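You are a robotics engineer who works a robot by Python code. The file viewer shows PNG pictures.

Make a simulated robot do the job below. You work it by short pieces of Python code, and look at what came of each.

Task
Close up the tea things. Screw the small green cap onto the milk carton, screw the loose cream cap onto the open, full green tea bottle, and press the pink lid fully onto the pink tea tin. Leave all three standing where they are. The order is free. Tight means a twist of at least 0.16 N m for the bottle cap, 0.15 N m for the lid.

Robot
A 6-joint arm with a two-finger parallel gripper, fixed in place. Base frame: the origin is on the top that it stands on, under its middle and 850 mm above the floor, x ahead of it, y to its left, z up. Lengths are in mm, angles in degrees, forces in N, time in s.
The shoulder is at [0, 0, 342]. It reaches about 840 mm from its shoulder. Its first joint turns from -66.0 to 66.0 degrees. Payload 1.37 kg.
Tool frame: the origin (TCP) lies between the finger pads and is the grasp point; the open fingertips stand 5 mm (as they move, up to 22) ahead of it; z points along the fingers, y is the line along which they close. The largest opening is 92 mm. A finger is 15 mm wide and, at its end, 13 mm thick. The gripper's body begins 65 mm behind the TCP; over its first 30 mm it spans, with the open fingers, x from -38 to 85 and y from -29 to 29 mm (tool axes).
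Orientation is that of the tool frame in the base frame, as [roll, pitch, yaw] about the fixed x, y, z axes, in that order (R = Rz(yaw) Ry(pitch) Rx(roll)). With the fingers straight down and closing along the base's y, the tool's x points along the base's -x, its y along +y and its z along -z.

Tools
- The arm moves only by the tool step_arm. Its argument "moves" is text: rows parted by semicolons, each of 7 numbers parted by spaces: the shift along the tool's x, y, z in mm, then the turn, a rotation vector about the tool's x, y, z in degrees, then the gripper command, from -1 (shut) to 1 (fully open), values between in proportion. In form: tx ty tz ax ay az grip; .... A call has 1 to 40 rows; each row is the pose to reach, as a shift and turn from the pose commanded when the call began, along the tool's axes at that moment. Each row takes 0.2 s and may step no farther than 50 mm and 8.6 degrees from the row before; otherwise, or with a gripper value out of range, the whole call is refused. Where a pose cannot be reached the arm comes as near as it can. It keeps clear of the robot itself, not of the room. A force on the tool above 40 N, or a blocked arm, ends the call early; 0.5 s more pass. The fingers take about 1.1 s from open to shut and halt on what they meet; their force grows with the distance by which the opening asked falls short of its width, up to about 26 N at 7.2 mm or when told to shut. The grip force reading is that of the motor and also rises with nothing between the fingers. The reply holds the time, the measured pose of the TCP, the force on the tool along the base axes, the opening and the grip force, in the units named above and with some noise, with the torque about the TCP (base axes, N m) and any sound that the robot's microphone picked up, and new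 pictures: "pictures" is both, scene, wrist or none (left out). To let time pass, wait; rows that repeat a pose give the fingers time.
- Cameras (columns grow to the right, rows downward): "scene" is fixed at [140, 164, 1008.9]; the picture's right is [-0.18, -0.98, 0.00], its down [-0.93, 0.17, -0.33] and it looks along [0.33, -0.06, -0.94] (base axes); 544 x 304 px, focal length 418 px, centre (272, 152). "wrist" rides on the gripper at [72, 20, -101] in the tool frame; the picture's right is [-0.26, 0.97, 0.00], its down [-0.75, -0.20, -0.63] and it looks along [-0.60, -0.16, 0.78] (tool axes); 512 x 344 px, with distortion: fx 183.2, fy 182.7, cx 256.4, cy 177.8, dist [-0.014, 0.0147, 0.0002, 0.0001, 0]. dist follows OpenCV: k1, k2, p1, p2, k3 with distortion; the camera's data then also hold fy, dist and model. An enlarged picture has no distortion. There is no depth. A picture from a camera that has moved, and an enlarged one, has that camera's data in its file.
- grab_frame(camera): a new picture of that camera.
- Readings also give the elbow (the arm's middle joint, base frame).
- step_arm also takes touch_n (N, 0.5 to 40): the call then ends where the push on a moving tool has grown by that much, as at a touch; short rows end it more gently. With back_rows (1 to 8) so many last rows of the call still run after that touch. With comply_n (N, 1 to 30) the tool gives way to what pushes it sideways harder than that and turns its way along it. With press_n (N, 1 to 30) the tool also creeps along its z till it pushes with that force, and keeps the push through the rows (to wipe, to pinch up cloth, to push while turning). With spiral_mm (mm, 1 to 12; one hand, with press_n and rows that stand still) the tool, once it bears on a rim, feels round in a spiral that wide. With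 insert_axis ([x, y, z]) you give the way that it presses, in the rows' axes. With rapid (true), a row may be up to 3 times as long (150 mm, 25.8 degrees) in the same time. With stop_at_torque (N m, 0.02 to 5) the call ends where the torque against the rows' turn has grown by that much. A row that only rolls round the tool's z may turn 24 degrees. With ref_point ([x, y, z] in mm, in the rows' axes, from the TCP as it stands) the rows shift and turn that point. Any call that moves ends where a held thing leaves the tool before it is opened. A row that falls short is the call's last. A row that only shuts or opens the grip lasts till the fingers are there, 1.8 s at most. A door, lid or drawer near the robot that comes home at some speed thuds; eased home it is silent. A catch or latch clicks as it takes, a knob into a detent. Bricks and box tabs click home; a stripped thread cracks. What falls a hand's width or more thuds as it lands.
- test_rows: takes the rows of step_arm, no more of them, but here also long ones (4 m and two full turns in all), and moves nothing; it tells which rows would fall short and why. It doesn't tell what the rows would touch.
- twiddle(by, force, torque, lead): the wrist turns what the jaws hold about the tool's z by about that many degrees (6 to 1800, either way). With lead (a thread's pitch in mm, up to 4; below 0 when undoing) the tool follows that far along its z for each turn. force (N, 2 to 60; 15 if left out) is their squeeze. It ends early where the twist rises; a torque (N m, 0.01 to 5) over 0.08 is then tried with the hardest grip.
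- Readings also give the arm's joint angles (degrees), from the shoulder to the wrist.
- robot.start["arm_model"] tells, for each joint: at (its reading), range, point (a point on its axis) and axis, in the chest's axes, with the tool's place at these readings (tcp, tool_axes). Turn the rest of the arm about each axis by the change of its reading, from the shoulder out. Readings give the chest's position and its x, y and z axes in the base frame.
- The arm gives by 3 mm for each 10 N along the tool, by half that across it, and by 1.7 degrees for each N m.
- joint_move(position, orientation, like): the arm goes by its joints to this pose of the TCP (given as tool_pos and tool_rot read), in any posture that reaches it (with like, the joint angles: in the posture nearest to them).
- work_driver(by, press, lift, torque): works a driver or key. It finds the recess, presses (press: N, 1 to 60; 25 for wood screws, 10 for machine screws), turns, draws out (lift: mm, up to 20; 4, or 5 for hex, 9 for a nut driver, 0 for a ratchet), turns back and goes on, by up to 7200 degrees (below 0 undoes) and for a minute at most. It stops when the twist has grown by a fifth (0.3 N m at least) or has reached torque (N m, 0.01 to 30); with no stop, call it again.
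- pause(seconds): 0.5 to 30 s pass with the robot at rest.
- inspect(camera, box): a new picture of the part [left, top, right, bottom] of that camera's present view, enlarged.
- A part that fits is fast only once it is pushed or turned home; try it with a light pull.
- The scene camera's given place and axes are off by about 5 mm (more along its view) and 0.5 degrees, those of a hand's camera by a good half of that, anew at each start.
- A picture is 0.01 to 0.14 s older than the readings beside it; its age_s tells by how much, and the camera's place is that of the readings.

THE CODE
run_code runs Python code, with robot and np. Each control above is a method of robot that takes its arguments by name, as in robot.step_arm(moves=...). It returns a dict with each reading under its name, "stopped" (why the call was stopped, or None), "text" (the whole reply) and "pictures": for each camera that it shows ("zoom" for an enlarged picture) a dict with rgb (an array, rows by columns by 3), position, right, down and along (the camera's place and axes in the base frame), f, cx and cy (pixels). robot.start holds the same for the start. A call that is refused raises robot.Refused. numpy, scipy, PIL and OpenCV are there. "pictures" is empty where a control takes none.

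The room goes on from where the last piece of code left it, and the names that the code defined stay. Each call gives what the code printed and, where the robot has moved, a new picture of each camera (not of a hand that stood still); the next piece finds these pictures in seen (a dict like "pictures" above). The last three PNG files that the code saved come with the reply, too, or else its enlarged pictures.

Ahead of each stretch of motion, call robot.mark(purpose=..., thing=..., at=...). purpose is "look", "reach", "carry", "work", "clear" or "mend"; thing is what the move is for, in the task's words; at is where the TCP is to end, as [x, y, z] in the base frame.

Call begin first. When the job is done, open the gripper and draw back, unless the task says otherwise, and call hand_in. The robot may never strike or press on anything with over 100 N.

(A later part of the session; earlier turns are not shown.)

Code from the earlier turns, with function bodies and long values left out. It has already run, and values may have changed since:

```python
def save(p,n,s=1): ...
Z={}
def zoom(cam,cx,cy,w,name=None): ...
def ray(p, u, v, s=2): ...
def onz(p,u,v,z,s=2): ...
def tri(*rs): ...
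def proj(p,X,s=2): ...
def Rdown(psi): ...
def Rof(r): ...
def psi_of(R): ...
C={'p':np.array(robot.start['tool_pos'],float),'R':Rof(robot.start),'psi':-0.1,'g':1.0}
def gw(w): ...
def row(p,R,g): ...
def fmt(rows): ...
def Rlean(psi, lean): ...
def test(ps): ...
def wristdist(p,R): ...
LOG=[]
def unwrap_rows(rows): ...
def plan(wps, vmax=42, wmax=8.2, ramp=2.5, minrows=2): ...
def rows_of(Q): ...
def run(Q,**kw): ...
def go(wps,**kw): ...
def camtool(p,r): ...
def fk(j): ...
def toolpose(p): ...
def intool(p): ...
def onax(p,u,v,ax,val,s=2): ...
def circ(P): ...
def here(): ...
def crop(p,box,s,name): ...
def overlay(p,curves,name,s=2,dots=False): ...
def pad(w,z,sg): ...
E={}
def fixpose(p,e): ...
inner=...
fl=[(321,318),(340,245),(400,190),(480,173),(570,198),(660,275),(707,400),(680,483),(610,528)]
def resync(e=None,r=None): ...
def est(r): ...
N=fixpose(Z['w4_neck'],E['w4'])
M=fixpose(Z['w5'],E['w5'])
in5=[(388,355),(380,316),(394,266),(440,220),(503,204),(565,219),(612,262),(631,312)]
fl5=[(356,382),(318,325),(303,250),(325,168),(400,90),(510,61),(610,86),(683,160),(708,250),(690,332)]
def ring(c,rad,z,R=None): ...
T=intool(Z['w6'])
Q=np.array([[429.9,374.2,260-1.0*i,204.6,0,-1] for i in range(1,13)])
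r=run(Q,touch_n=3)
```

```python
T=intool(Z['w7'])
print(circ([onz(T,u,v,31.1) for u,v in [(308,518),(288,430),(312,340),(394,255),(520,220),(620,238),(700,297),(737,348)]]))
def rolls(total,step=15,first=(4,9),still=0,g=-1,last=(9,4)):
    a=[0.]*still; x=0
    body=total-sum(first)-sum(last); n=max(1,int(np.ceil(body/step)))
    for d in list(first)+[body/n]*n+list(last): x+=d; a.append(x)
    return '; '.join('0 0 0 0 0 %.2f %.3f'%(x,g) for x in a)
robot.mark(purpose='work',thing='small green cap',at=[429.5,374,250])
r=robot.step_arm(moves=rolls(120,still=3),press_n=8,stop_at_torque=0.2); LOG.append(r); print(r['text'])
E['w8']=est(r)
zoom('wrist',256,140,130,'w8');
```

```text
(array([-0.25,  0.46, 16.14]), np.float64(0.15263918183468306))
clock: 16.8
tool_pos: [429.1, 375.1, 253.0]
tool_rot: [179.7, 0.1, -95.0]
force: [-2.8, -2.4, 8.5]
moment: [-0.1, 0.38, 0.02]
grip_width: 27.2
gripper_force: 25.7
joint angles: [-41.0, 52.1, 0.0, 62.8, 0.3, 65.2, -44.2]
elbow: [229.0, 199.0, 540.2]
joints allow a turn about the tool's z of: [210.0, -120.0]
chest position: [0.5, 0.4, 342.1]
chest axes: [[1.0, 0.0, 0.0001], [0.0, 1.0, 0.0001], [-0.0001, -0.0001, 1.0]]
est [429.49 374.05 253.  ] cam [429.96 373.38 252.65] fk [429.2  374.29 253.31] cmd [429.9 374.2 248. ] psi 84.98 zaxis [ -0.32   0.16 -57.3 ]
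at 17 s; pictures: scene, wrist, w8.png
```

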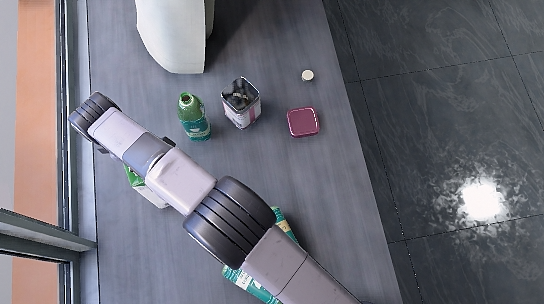

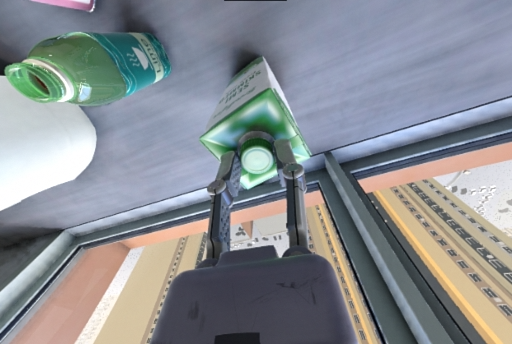

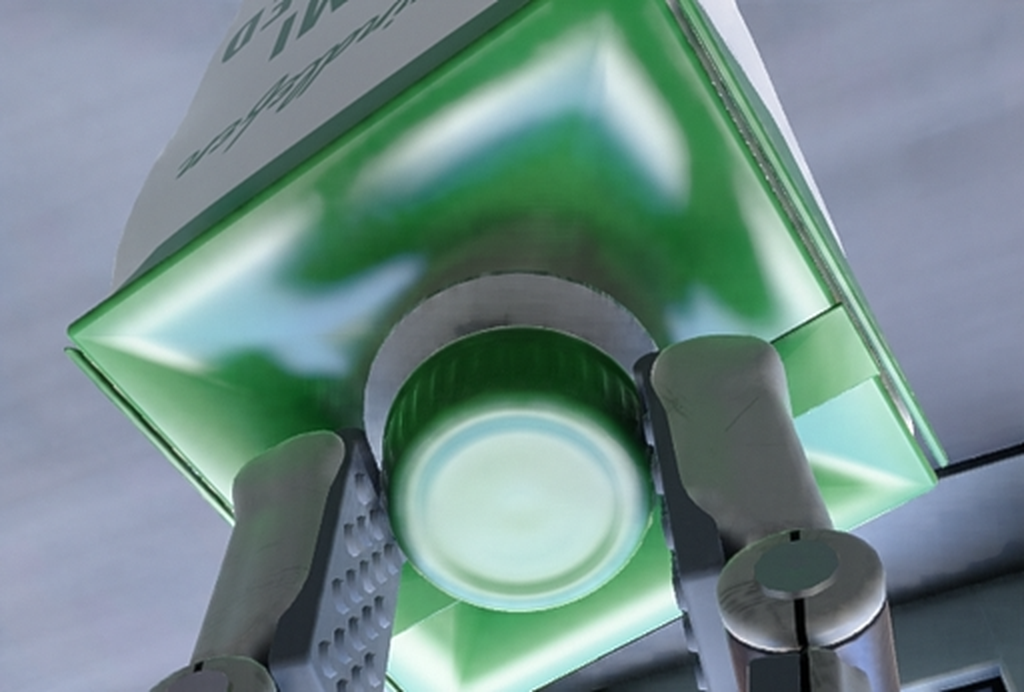

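```python
A=fixpose(Z['w8'],E['w8'])
print(onz(A,67,331,222),onz(A,939,480,222))
T=intool(Z['w8']); print(circ([onz(T,u,v,29.5) for u,v in [(370,450),(362,405),(380,343),(435,292),(520,271),(590,285),(635,317),(658,346)]]))
zoom('wrist',48,82,96,'w8_bneck'); zoom('wrist',92,70,184,'w8_bot');
```

```text
[468.34 350.18 222.  ] [388.89 398.4  222.  ]
(array([-0.24,  0.5 , 16.19]), np.float64(0.0640892817117873))
at 17 s; pictures: w8_bneck.png, w8_bot.png
```

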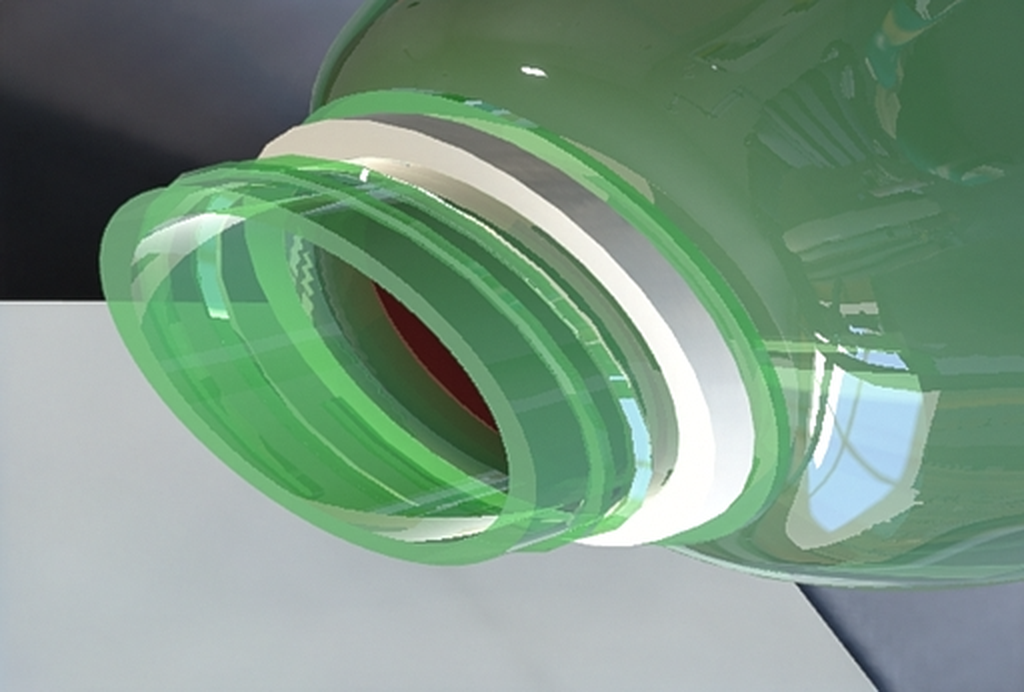

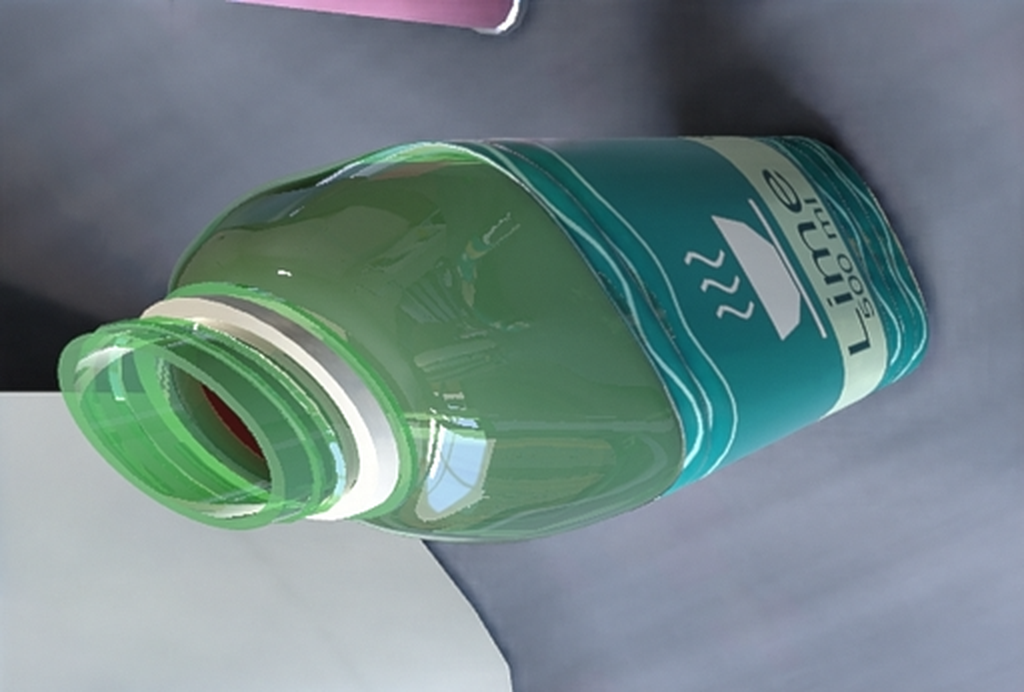

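```python
B=fixpose(Z['w8_bneck'],E['w8'])
b8=[(100,262),(112,213),(160,188),(130,358),(200,440),(280,505),(360,547),(450,566),(505,552),(537,490),(520,415)]
bs=[(378,105),(387,70),(412,47),(442,41),(475,50),(497,72),(503,98)]
for z in (190,195,200,205,210): print(z,circ([onz(B,u,v,z) for u,v in b8]),circ([onz(Z['bottle'],u,v,z) for u,v in bs])[0])
def rolls(total,step=15,first=(4,9),still=0,g=-1,last=(9,4),sh=(0,0,0)):
    a=[0.]*still; x=0
    body=total-sum(first)-sum(last); n=max(1,int(np.ceil(body/step)))
    for d in list(first)+[body/n]*n+list(last): x+=d; a.append(x)
    return '; '.join('%.2f %.2f %.2f 0 0 %.2f %.3f'%(*sh,x,g) for x in a)
sh=Rdown(85).T@np.array([-0.6,-0.5,0])
r=robot.step_arm(moves=rolls(208,step=11,first=(4,8),last=(8,4),sh=sh),press_n=14,stop_at_torque=0.2); LOG.append(r); print(r['text'])
E['w9']=est(r)
zoom('wrist',256,140,130,'w9');
```

```text
190 (array([585.65, 275.18,  13.44]), np.float64(0.1423168616112882)) [581.55 275.92  12.53]
195 (array([580.12, 276.05,  13.03]), np.float64(0.13798189950849782)) [578.85 275.23  12.45]
200 (array([574.59, 276.92,  12.63]), np.float64(0.13364693739418065)) [576.16 274.55  12.37]
205 (array([569.06, 277.79,  12.22]), np.float64(0.12931197528675398)) [573.46 273.87  12.3 ]
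210 (array([563.53, 278.66,  11.81]), np.float64(0.12497701318918253)) [570.77 273.18  12.22]
clock: 21.3
tool_pos: [429.4, 375.2, 251.3]
tool_rot: [179.6, -0.4, 57.2]
force: [-0.9, 0.7, 13.3]
moment: [-0.1, 0.09, 0.02]
grip_width: 27.2
gripper_force: 26.0
joint angles: [-41.2, 51.9, 0.0, 63.8, -0.2, 63.7, 164.0]
elbow: [228.1, 199.8, 539.1]
joints allow a turn about the tool's z of: [0.0, -330.0]
chest position: [0.5, 0.4, 342.1]
chest axes: [[1.0, 0.0, 0.0001], [0.0, 1.0, 0.0001], [-0.0001, -0.0001, 1.0]]
est [429.1  374.98 251.23] cam [428.89 375.17 251.88] fk [429.19 374.74 250.64] cmd [429.9 374.2 248. ] psi -122.9 zaxis [  0.59   0.29 -57.3 ]
at 21 s; pictures: scene, wrist, w9.png
```

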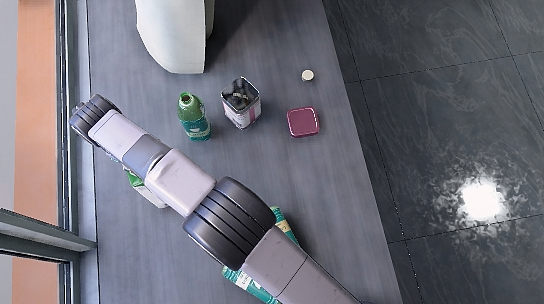

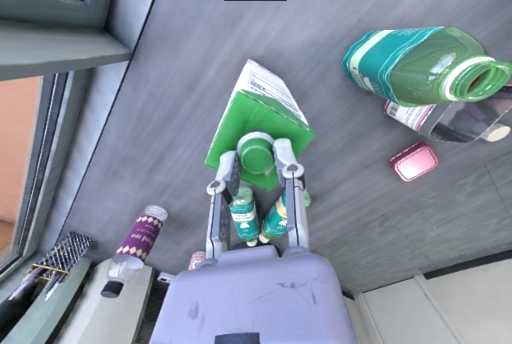

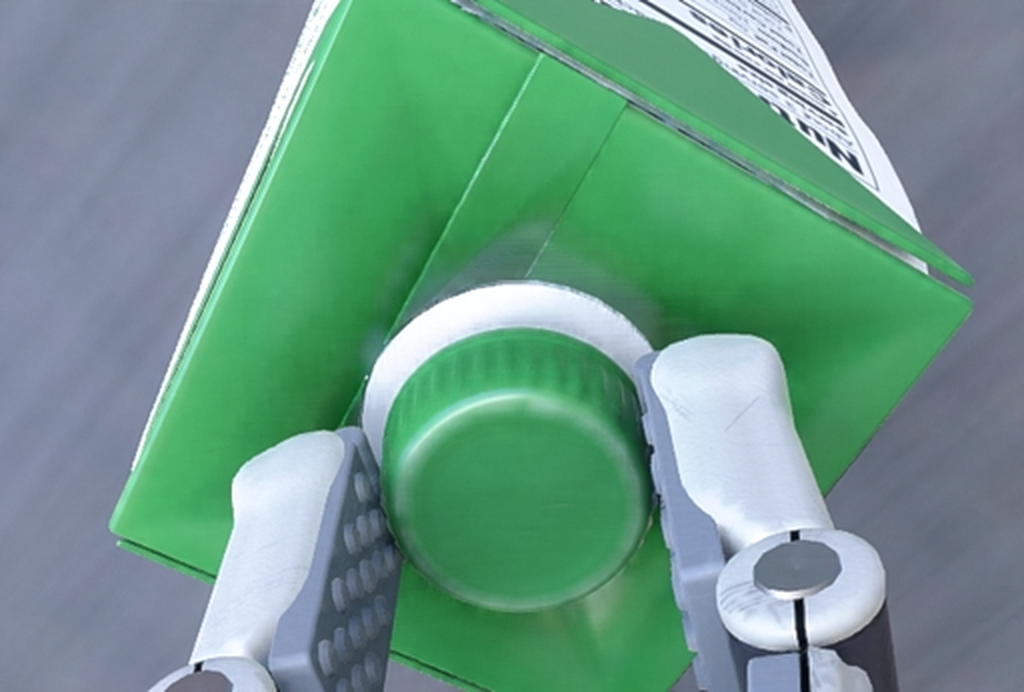

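```python
zoom('wrist',466,80,92,'w9_bneck')
A=fixpose(Z['w9'],E['w9']); print(onz(A,972,305,222),onz(A,109,528,222))
def rewind(up,total,wopen,sh=(0,0)):
    g=gw(wopen); rows=[(0,-1),(0,g)]; x=0
    n=int(np.ceil((total-2*(8+16))/23.5))
    for d in [8,16]+[(total-48)/n]*n+[16,8]: x-=d; rows.append((x,g))
    rows.append((x,-1))
    return '; '.join('%.2f %.2f %.2f 0 0 %.2f %.3f'%(*sh,-up,a,g) for a,g in rows)
r=robot.step_arm(moves=rewind(4.0,320,38)); LOG.append(r); print(r['text'])
E['w10']=est(r)
zoom('wrist',256,140,130,'w10');
```

```text
[468.91 349.89 222.  ] [389.67 398.93 222.  ]
clock: 26.2
tool_pos: [428.5, 372.9, 246.6]
tool_rot: [-180.0, -0.3, 17.0]
force: [0.7, 0.6, 1.1]
moment: [0.05, 0.0, 0.02]
grip_width: 27.2
gripper_force: 25.5
joint angles: [-41.1, 52.1, 0.0, 64.1, -0.1, 63.4, -155.8]
elbow: [226.8, 201.1, 539.4]
joints allow a turn about the tool's z of: [320.0, -10.0]
chest position: [0.5, 0.4, 342.1]
chest axes: [[1.0, 0.0, 0.0], [0.0, 1.0, 0.0], [0.0, 0.0, 1.0]]
est [428.56 373.31 246.59] cam [428.12 373.02 245.83] fk [428.97 373.71 247.25] cmd [429.9 374.2 248. ] psi -163.11 zaxis [  0.36   0.11 -57.3 ]
at 26 s; pictures: scene, wrist, w9_bneck.png, w10.png
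```

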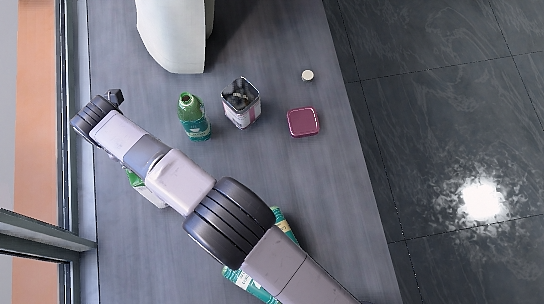

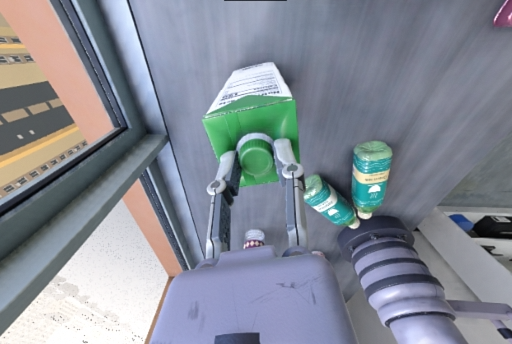

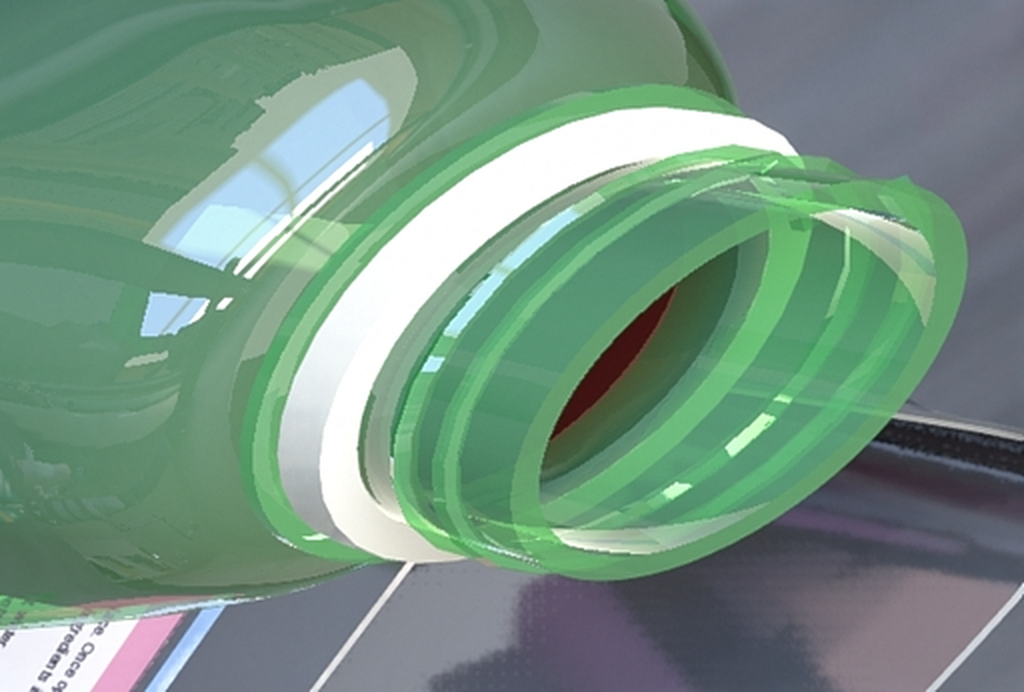

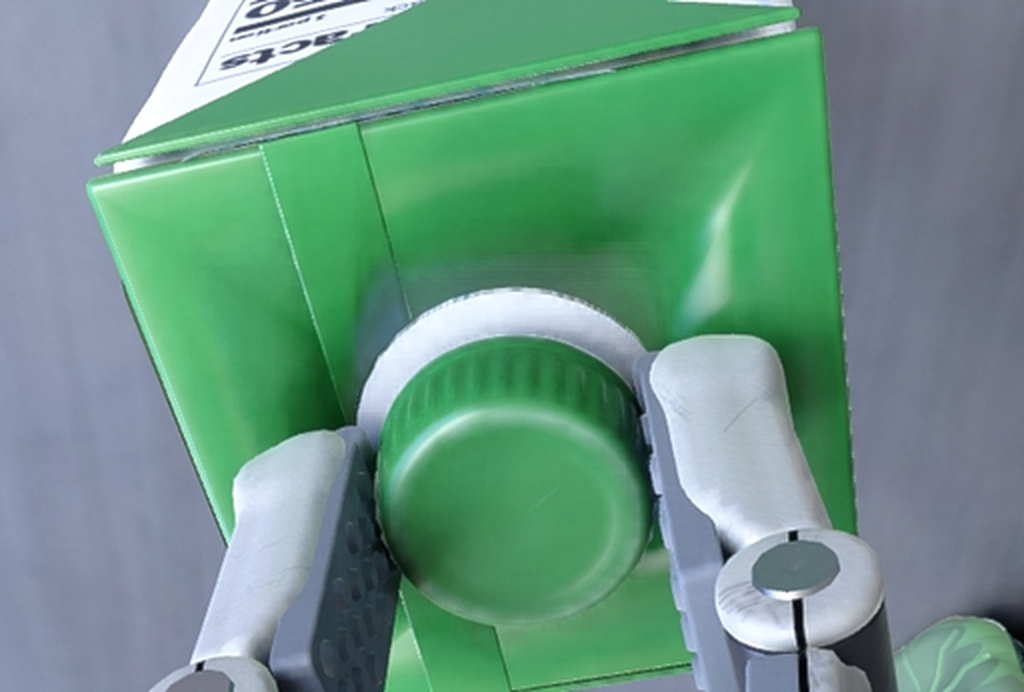

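```python
robot.mark(purpose='mend',thing='small green cap',at=[429,373.7,250.7])
g=gw(34)
r=robot.step_arm(moves='0 0 0 0 0 0 %.3f; 0.3 0 -4 0 0 -6 %.3f; 0.3 0 -4 0 0 -6 %.3f; 0.3 0 -4 0 0 -6 -1'%(g,g,g)); LOG.append(r); print(r['text'])
E['w11']=est(r)
zoom('wrist',256,140,130,'w11');
B9=fixpose(Z['w9_bneck'],E['w9'])
b9=[(930,193),(958,218),(968,258),(950,330),(890,420),(800,505),(700,562),(610,581),(540,562),(511,500),(530,415),(600,315),(700,237)]
for z in (194,196,198,200,202): print(z,circ([onz(B,u,v,z) for u,v in b8])[0],circ([onz(B9,u,v,z) for u,v in b9]))
```

```text
clock: 28.1
tool_pos: [429.1, 374.4, 250.5]
tool_rot: [-179.9, -0.3, 23.2]
force: [-1.4, 0.5, -0.4]
mean force: [-0.18, 0.4, 0.28]
moment: [0.0, 0.05, 0.03]
grip_width: 27.2
gripper_force: 25.8
joint angles: [-41.1, 52.0, 0.0, 63.5, 0.0, 64.2, -162.1]
elbow: [225.9, 197.1, 537.1]
joints allow a turn about the tool's z of: [330.0, -10.0]
chest position: [0.5, 0.4, 342.1]
chest axes: [[1.0, 0.0, 0.0], [0.0, 1.0, 0.0], [0.0, 0.0, 1.0]]
est [429.14 373.79 251.01] cam [429.15 373.04 251.18] fk [429.14 374.25 251.03] cmd [429.9 374.2 248. ] psi -156.89 zaxis [  0.23   0.16 -57.3 ]
194 [581.23 275.87  13.12] (array([579.91, 269.84,  13.42]), np.float64(0.4281545533323712))
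196 [579.01 276.22  12.95] (array([578.7 , 271.77,  13.25]), np.float64(0.4227775283207915))
198 [576.8  276.57  12.79] (array([577.49, 273.71,  13.08]), np.float64(0.41740050314871624))
200 [574.59 276.92  12.63] (array([576.28, 275.65,  12.91]), np.float64(0.41202347814070883))
202 [572.38 277.27  12.46] (array([575.07, 277.59,  12.74]), np.float64(0.40664645306980063))
at 28 s; pictures: scene, wrist, w11.png
```

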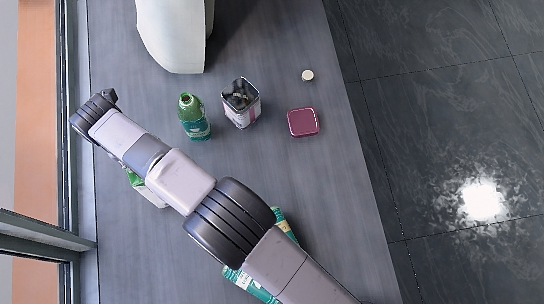

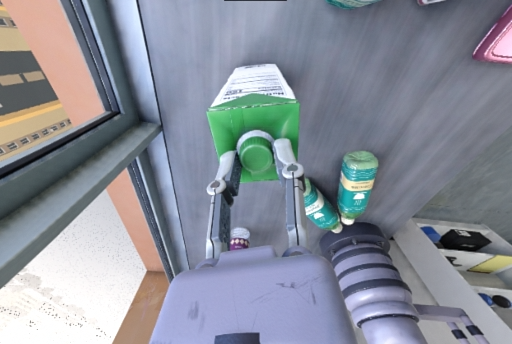

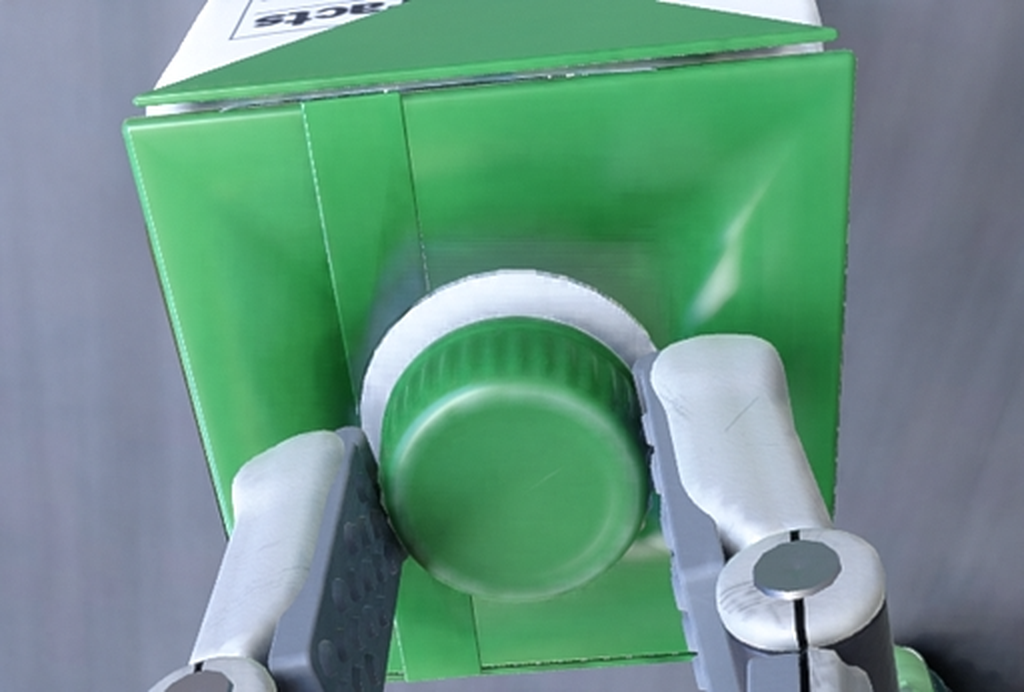

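```python
robot.mark(purpose='work',thing='small green cap',at=[429,374,248])
r=robot.step_arm(moves=rolls(324,step=9,first=(3,6),last=(6,3),sh=(0.3,0,0)),press_n=15,stop_at_torque=0.2); LOG.append(r); print(r['text'])
E['w12']=est(r)
zoom('wrist',256,140,130,'w12');
```

```text
clock: 32.2
tool_pos: [430.7, 373.8, 249.5]
tool_rot: [-179.6, 0.2, -101.7]
force: [-1.2, -1.4, 1.5]
moment: [-0.02, 0.05, -0.02]
grip_width: 27.2
gripper_force: 26.2
joint angles: [-41.0, 52.2, 0.0, 63.4, -0.1, 63.9, -37.3]
elbow: [225.5, 197.8, 538.0]
joints allow a turn about the tool's z of: [210.0, -130.0]
chest position: [0.5, 0.4, 342.1]
chest axes: [[1.0, 0.0, 0.0], [0.0, 1.0, 0.0], [0.0, 0.0, 1.0]]
stopped in row 16: the torque grew by the amount asked; the commanded pose is now the measured one
est [431.05 373.58 249.52] cam [431.29 372.81 249.54] fk [430.95 374.19 249.52] cmd [429.9 374.2 248. ] psi 78.27 zaxis [  0.43   0.24 -57.3 ]
at 32 s; pictures: scene, wrist, w12.png
```

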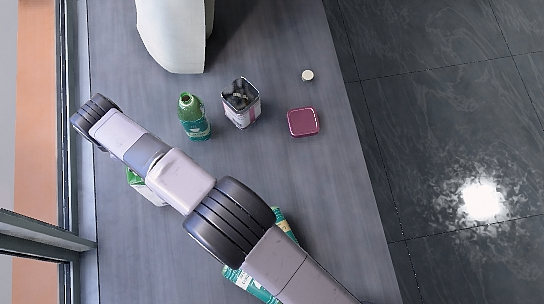

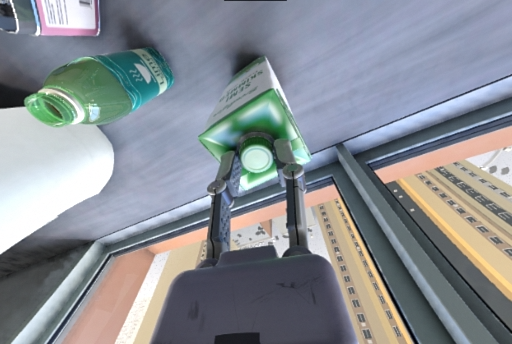

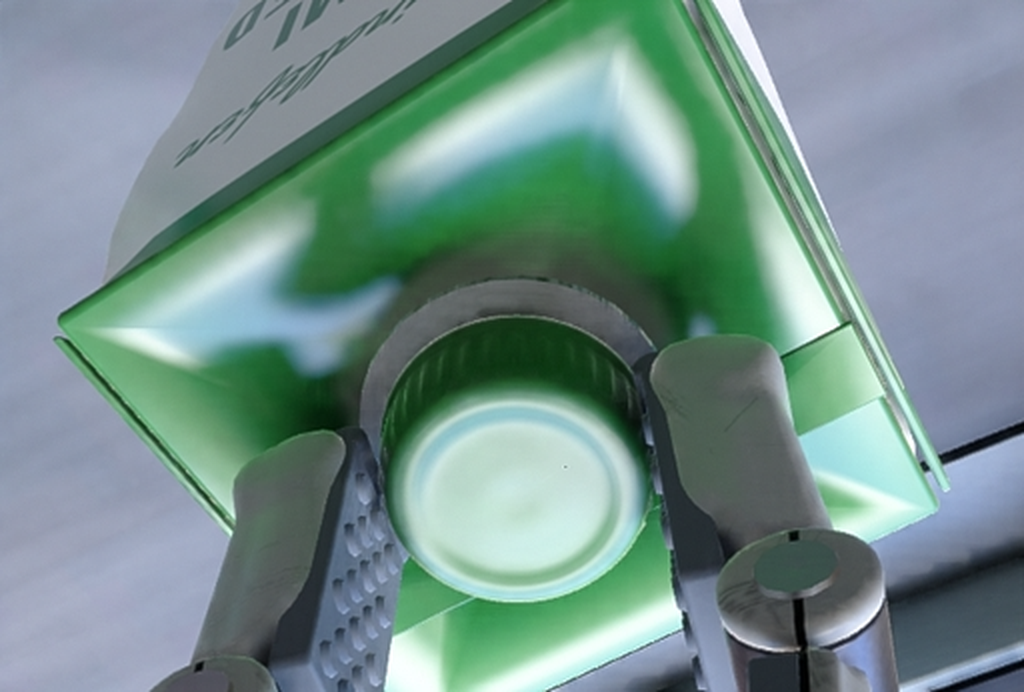

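```python
A=fixpose(Z['w12'],E['w12']); a,b=onz(A,58,320,222),onz(A,940,511,222); print(a,b,np.degrees(np.arctan2(*(a-b)[1::-1])),np.degrees(np.arctan2(350.18-398.4,468.34-388.89)))
zoom('wrist',56,108,90,'w12_bneck'); zoom('wrist',60,40,120,'w12_tin')
r=robot.step_arm(moves='; '.join('0 0 0 0 0 %.1f -1'%a for a in [0,0,0,0.5,1.2,2,2.8,3.5]),press_n=20,stop_at_torque=0.32); LOG.append(r); print(r['text'])
E['w13']=est(r)
zoom('wrist',256,140,130,'w13');
```

```text
[465.62 343.12 222.  ] [395.06 403.57 222.  ] -40.58233391164779 -31.254509685101524
clock: 34.5
tool_pos: [430.6, 375.1, 249.6]
tool_rot: [-179.6, 0.8, -104.6]
force: [-3.4, -1.3, 19.9]
moment: [-0.1, 0.18, 0.13]
grip_width: 27.2
gripper_force: 26.0
joint angles: [-41.0, 52.1, 0.0, 63.7, 0.1, 63.4, -34.6]
elbow: [225.5, 197.8, 538.0]
joints allow a turn about the tool's z of: [200.0, -130.0]
chest position: [0.5, 0.4, 342.1]
chest axes: [[1.0, 0.0, 0.0002], [0.0, 1.0, 0.0002], [-0.0002, -0.0002, 1.0]]
est [431.18 374.79 249.95] cam [431.82 374.58 251.  ] fk [430.82 374.87 249.13] cmd [429.9 374.2 248. ] psi 75.48 zaxis [  0.62   0.7  -57.29]
at 34 s; pictures: scene, wrist, w12_bneck.png, w12_tin.png, w13.png
```

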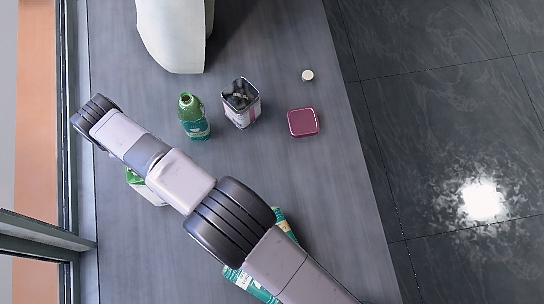

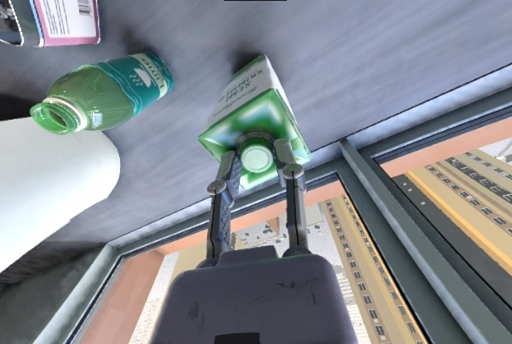

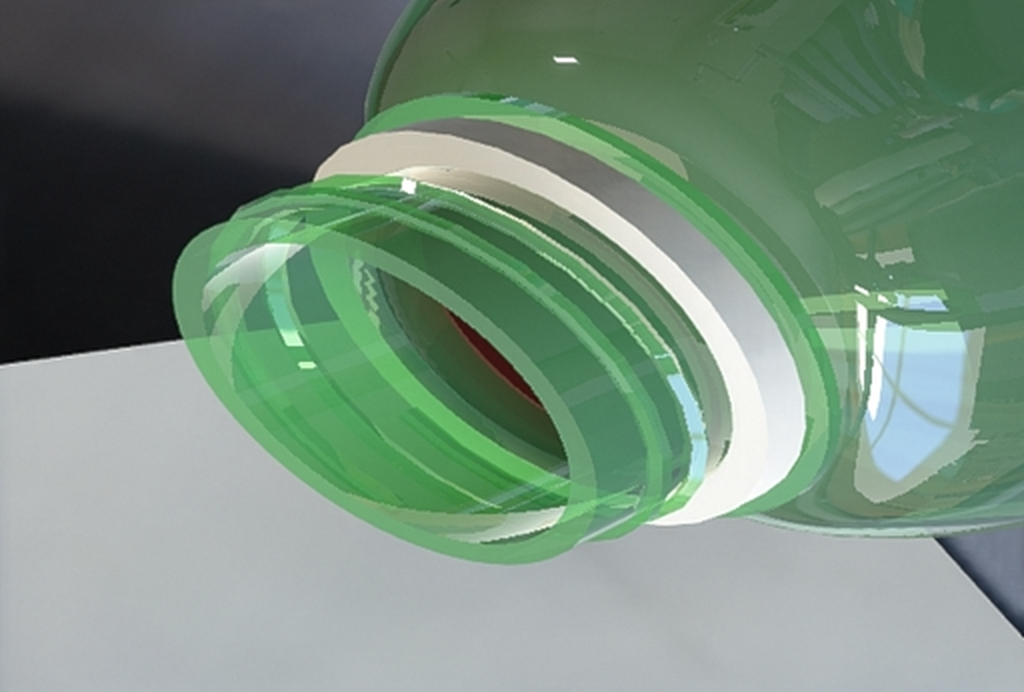

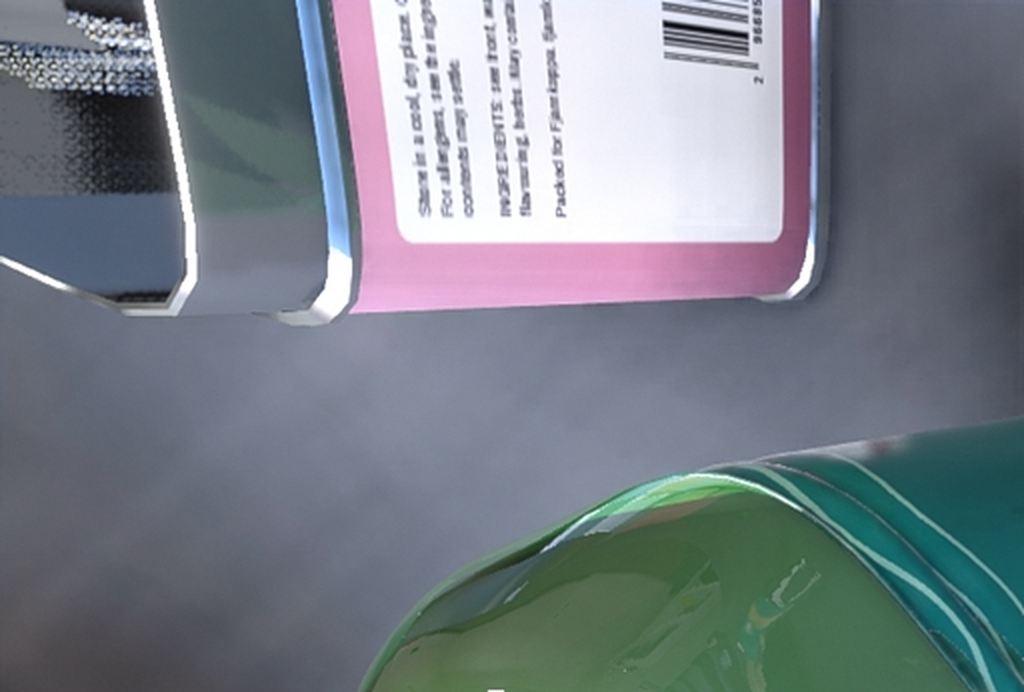

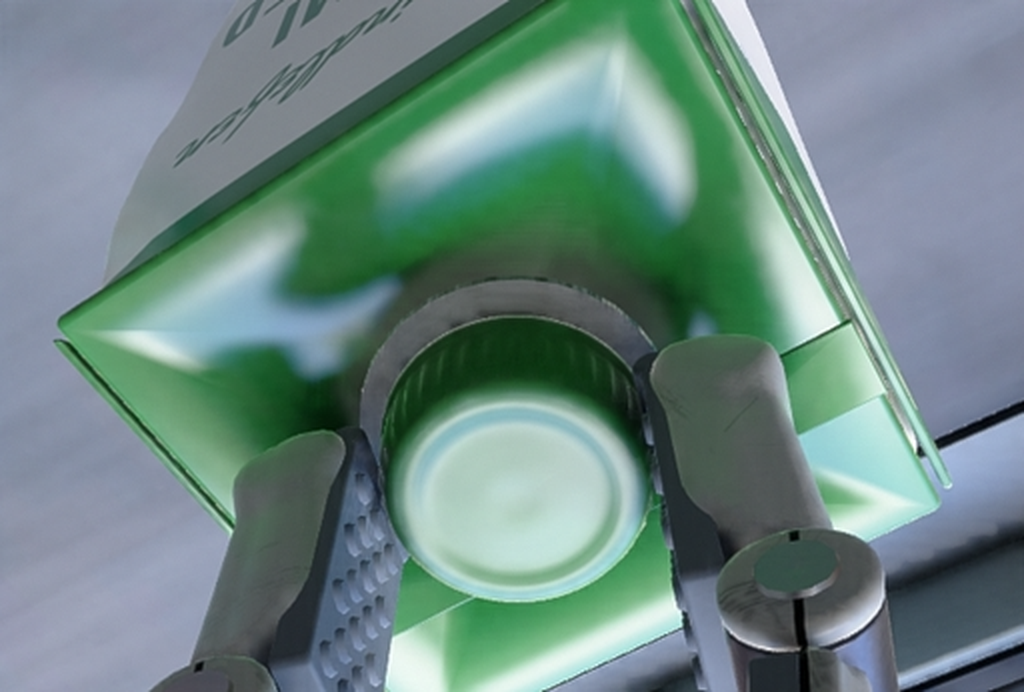

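```python
for i in range(3):
    r=robot.pause(seconds=0.5); print({k:r[k] for k in r if k in('clock','force','mean force','moment','tool_rot','mean moment')})
print(r['text'])
```

```text
{'clock': 35.0, 'tool_rot': [-179.5, 0.8, -104.6], 'force': [-4.2, -1.5, 19.8], 'mean force': [-3.31, -0.61, 19.82], 'moment': [-0.14, 0.08, 0.07]}
{'clock': 35.5, 'tool_rot': [-179.3, 0.8, -104.7], 'force': [-2.3, -0.5, 19.8], 'mean force': [-2.9, -0.88, 19.51], 'moment': [-0.11, 0.06, 0.12]}
{'clock': 36.0, 'tool_rot': [-179.2, 1.0, -104.6], 'force': [-2.6, -1.0, 20.3], 'mean force': [-2.73, -0.98, 19.85], 'moment': [-0.11, -0.02, 0.06]}
clock: 36.0
tool_pos: [431.3, 374.3, 249.6]
tool_rot: [-179.2, 1.0, -104.6]
force: [-2.6, -1.0, 20.3]
mean force: [-2.73, -0.98, 19.85]
moment: [-0.11, -0.02, 0.06]
grip_width: 27.2
gripper_force: 26.1
joint angles: [-41.0, 52.0, 0.0, 63.9, -0.1, 63.0, -34.3]
elbow: [226.9, 199.0, 538.4]
chest position: [0.5, 0.4, 342.1]
chest axes: [[1.0, 0.0, 0.0002], [0.0, 1.0, 0.0002], [-0.0002, -0.0002, 1.0]]
at 36 s; pictures: scene, wrist
```

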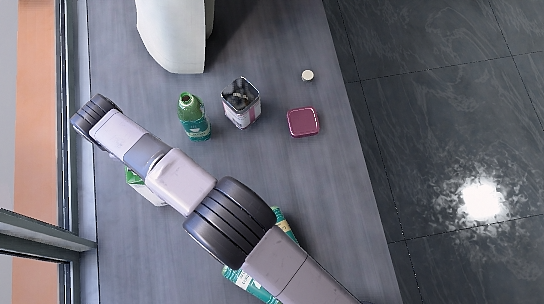

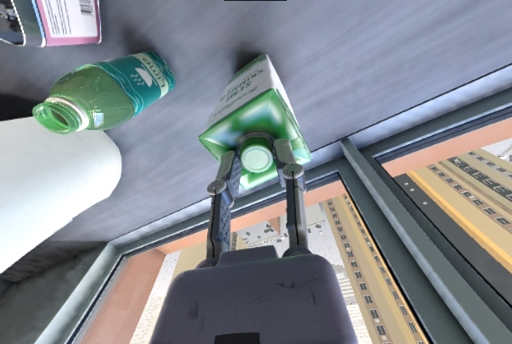

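```python
E['w14']=est(r)
P=fixpose(zoom('wrist',256,112,190,'w14'),E['w14'])
c=E['w14'][:2]; ang=np.radians(-43.0)
cs=[c+46.5*np.array([np.cos(ang+k*np.pi/2),np.sin(ang+k*np.pi/2)]) for k in range(5)]
overlay(P,[[[*x,222] for x in cs],[[*x,0] for x in cs]],'o1')
```

```text
est [431.61 374.75 249.92] cam [431.75 374.92 250.85] fk [431.59 374.75 249.2 ] cmd [429.9 374.2 248. ] psi 75.27 zaxis [  1.02   0.68 -57.29]
at 36 s; pictures: w14.png, o1.png
```

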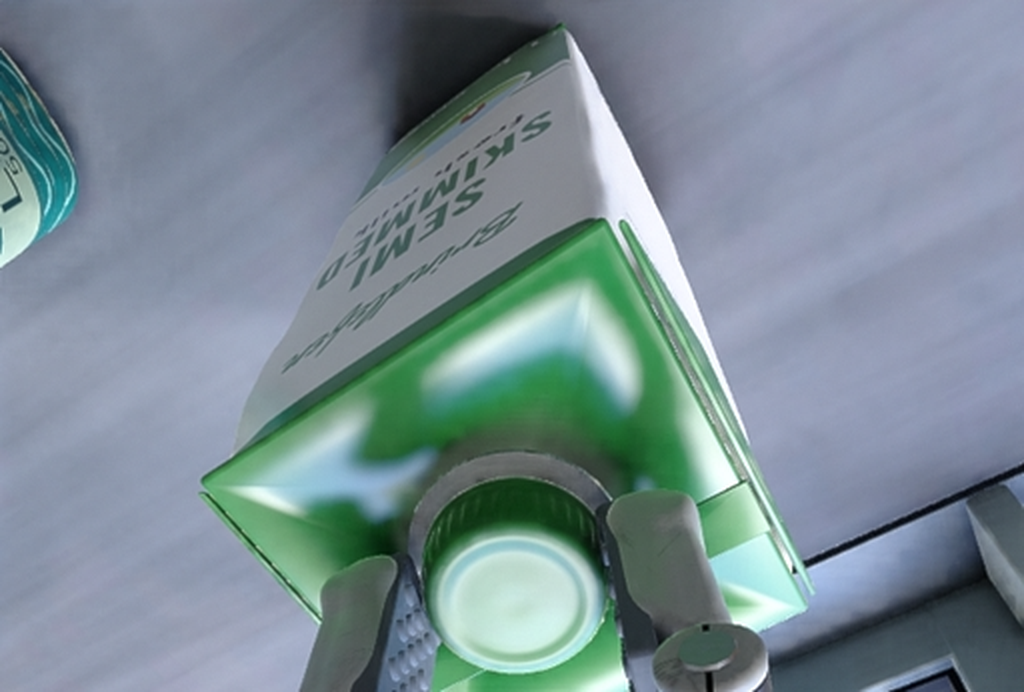

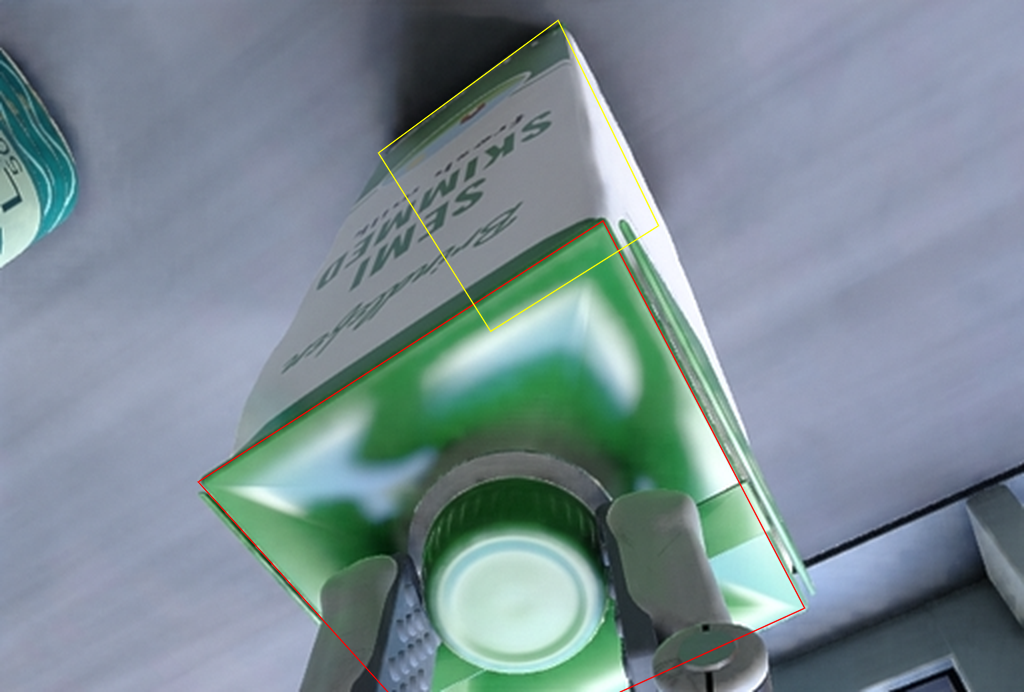

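```python
r=robot.step_arm(moves='; '.join('0 0 0 0 0 %.1f -1'%a for a in [0,0,0,2,4,6,6]),press_n=26,stop_at_torque=0.18); LOG.append(r); print(r['text'])
E['w15']=est(r)
zoom('wrist',256,140,130,'w15');
```

```text
clock: 38.3
tool_pos: [431.5, 377.0, 250.6]
tool_rot: [-179.5, 1.0, -110.8]
force: [-4.6, 1.1, 26.9]
moment: [-0.06, 0.04, 0.11]
grip_width: 27.2
gripper_force: 26.1
joint angles: [-41.1, 52.2, 0.0, 63.4, 0.1, 63.2, -28.2]
elbow: [226.6, 198.1, 536.3]
joints allow a turn about the tool's z of: [200.0, -140.0]
chest position: [0.4, 0.3, 342.1]
chest axes: [[1.0, 0.0, 0.0003], [0.0, 1.0, 0.0002], [-0.0003, -0.0002, 1.0]]
est [431.77 376.87 249.97] cam [431.96 376.72 250.19] fk [431.7  376.95 249.56] cmd [429.9 374.2 248. ] psi 69.25 zaxis [  0.81   0.9  -57.29]
at 38 s; pictures: scene, wrist, w15.png
```

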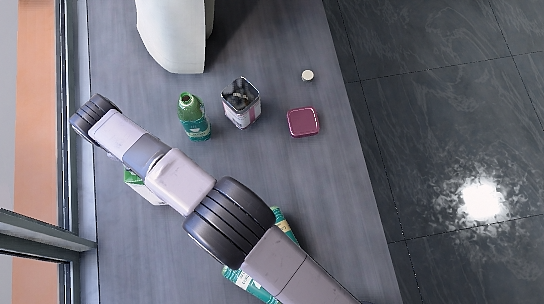

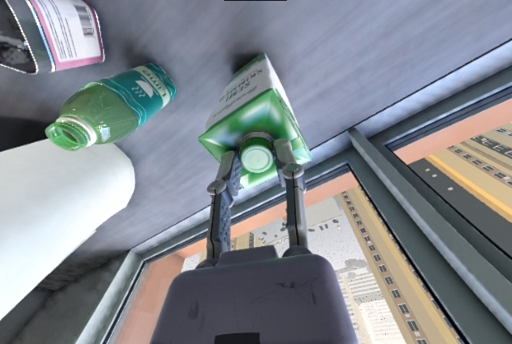

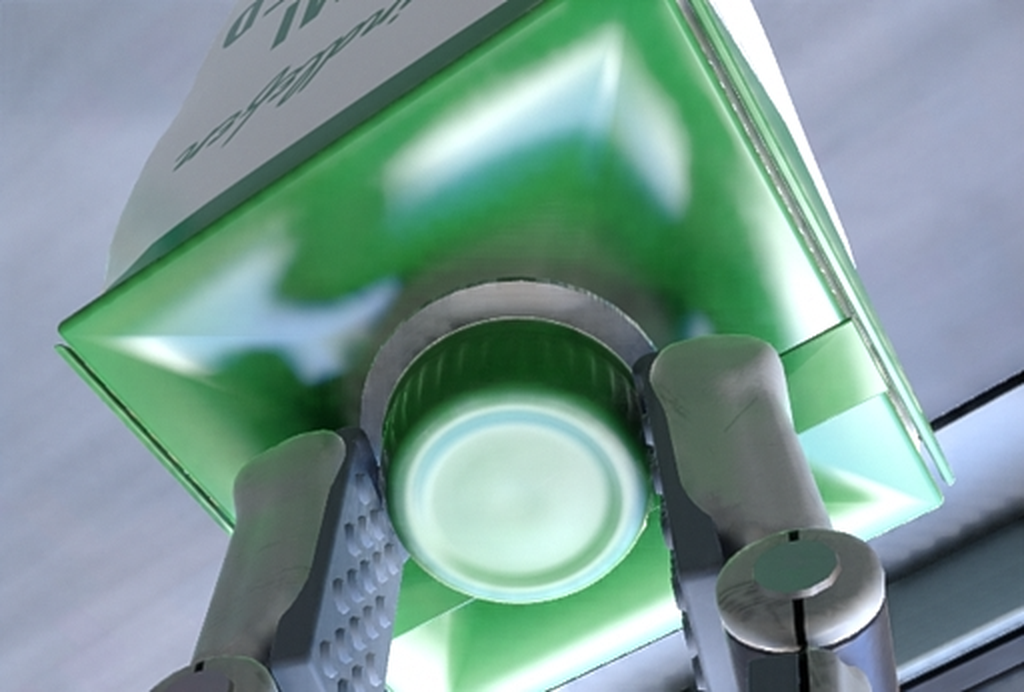

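```python
def cop(r,W,h):
    F=np.array(r.get('mean force',r['force']));M=np.array(r['moment']);Nn=F[2]+W
    return np.array([(-h*F[0]-M[1])/Nn,(M[0]-h*F[1])/Nn])*1000
def pressrows(sh,angs,psi,**kw):
    s=Rdown(psi).T@np.array([sh[0],sh[1],0.])
    r=robot.step_arm(moves='; '.join('%.2f %.2f 0 0 0 %.2f -1'%(s[0],s[1],a) for a in angs),**kw); LOG.append(r); print(r['text']); return r
r=pressrows((-1.6,0.0),[-0.3]*4,69.3,press_n=26)
est(r); print(cop(r,6,0.25))
```

```text
clock: 39.3
tool_pos: [430.2, 376.7, 250.6]
tool_rot: [-179.4, 1.4, -110.7]
force: [0.7, 2.9, 25.0]
mean force: [0.03, 2.7, 25.84]
moment: [0.0, 0.01, -0.07]
grip_width: 27.2
gripper_force: 25.9
joint angles: [-41.1, 51.9, 0.0, 64.0, 0.2, 62.6, -28.2]
elbow: [226.8, 198.5, 539.0]
joints allow a turn about the tool's z of: [200.0, -140.0]
chest position: [0.4, 0.3, 342.1]
chest axes: [[1.0, 0.0, 0.0003], [0.0, 1.0, 0.0002], [-0.0003, -0.0002, 1.0]]
est [431.04 376.41 249.61] cam [431.28 375.82 249.06] fk [431.12 376.84 249.76] cmd [429.9 374.2 248. ] psi 69.14 zaxis [  1.04   1.07 -57.28]
[ -0.55 -21.2 ]
at 39 s; pictures: scene, wrist
```

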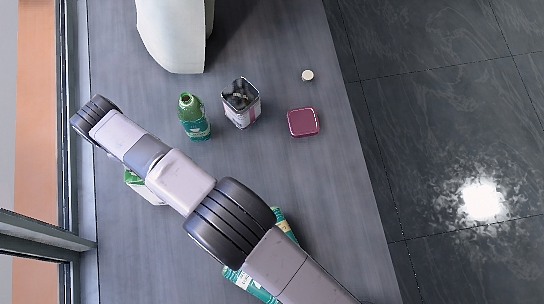

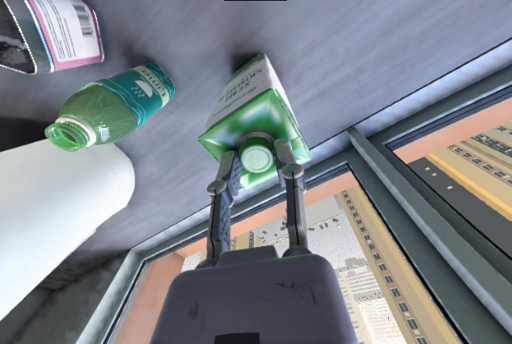

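```python
r=pressrows((-0.4,1.15),[0.3,0.3,0.3,1.5,3,4.5,4.5],69.2,press_n=26,stop_at_torque=0.27)
est(r); print(cop(r,6,0.25))
zoom('wrist',256,140,130,'w16');
```

```text
clock: 41.2
tool_pos: [430.2, 377.0, 250.6]
tool_rot: [-179.7, 1.3, -113.0]
force: [0.1, 0.0, 1.8]
moment: [-0.02, 0.08, 0.08]
grip_width: 27.2
gripper_force: 25.9
joint angles: [-41.1, 52.1, 0.0, 63.7, 0.2, 63.0, -25.9]
elbow: [227.1, 200.5, 540.5]
joints allow a turn about the tool's z of: [190.0, -140.0]
chest position: [0.5, 0.4, 342.1]
chest axes: [[1.0, 0.0, 0.0], [0.0, 1.0, 0.0], [0.0, 0.0, 1.0]]
stopped in row 6: the torque grew by the amount asked; the commanded pose is now the measured one
est [431.19 376.72 249.68] cam [431.78 376.61 249.94] fk [431.   376.74 249.15] cmd [429.9 374.2 248. ] psi 67.01 zaxis [  0.75   0.99 -57.29]
[-13.46  -2.56]
at 41 s; pictures: scene, wrist, w16.png
```

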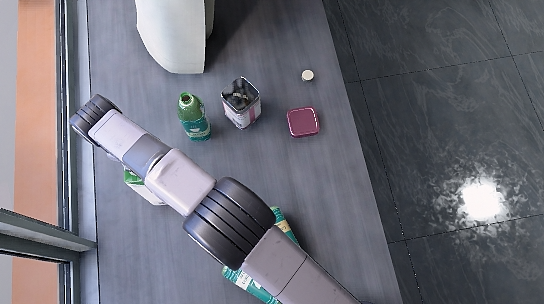

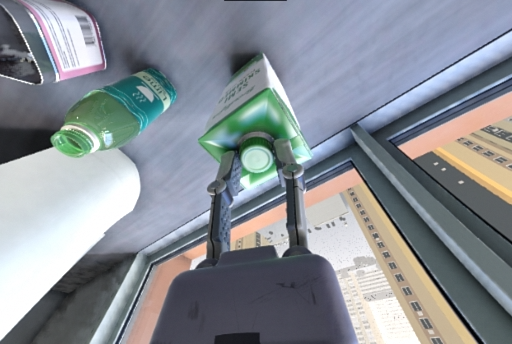

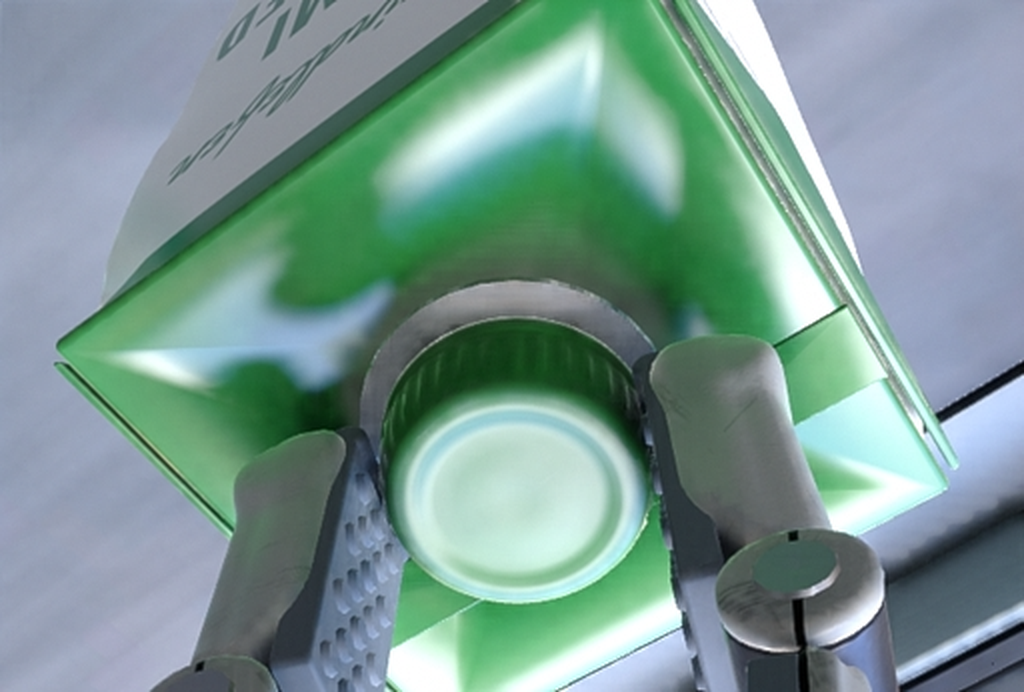

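```python
E['w16']=np.array([431.2,376.7,249.7])
zoom('wrist',56,42,116,'w16_tin'); zoom('wrist',80,140,86,'w16_bneck')
resync(E['w16']); C.update(psi=67.0,lean=0,g=-1)
def tcp_for(c,psi,lean,off=(0,0,16)): return np.array(c,float)-Rlean(psi,lean)@np.array(off,float)
pre=tcp_for([679.3,-29.8,9.5+42],-2.5,17)
robot.mark(purpose='clear',thing='small green cap',at=[431,376,285])
g=gw(50)
r=robot.step_arm(moves='0 0 0 0 0 0 %.3f'%g); C['g']=g; print(r['grip_width'],r['force'])
robot.mark(purpose='reach',thing='cream cap',at=list(tcp_for([679.3,-29.8,9.5],-2.5,17)))
Q=plan([(431.2,376.2,285,66,0,g),(520,200,300,35,7,g),(655,5,150,2,16,gw(54)),(*pre,-2.5,17,gw(54))])
print(Q[:4]); print(robot.test_rows(moves=fmt(rows_of(Q)))['text'])
r=run(Q); E['w17']=est(r)
zoom('wrist',256,130,130,'w17');
```

```text
Traceback (most recent call last):
  File "code35", line 2, in <module>
    zoom('wrist',56,42,116,'w16_tin'); zoom('wrist',80,140,86,'w16_bneck')
    ~~~~^^^^^^^^^^^^^^^^^^^^^^^^^^^^^
  File "code2", line 4, in zoom
    r=robot.inspect(camera=cam,box=[int(round(cx-w/2)),int(round(cy-h/2)),int(round(cx+w/2)),int(round(cy+h/2))])
Refused: -2 is not a number from 0 to 512
at 41 s; pictures: none, as the robot has not moved
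```

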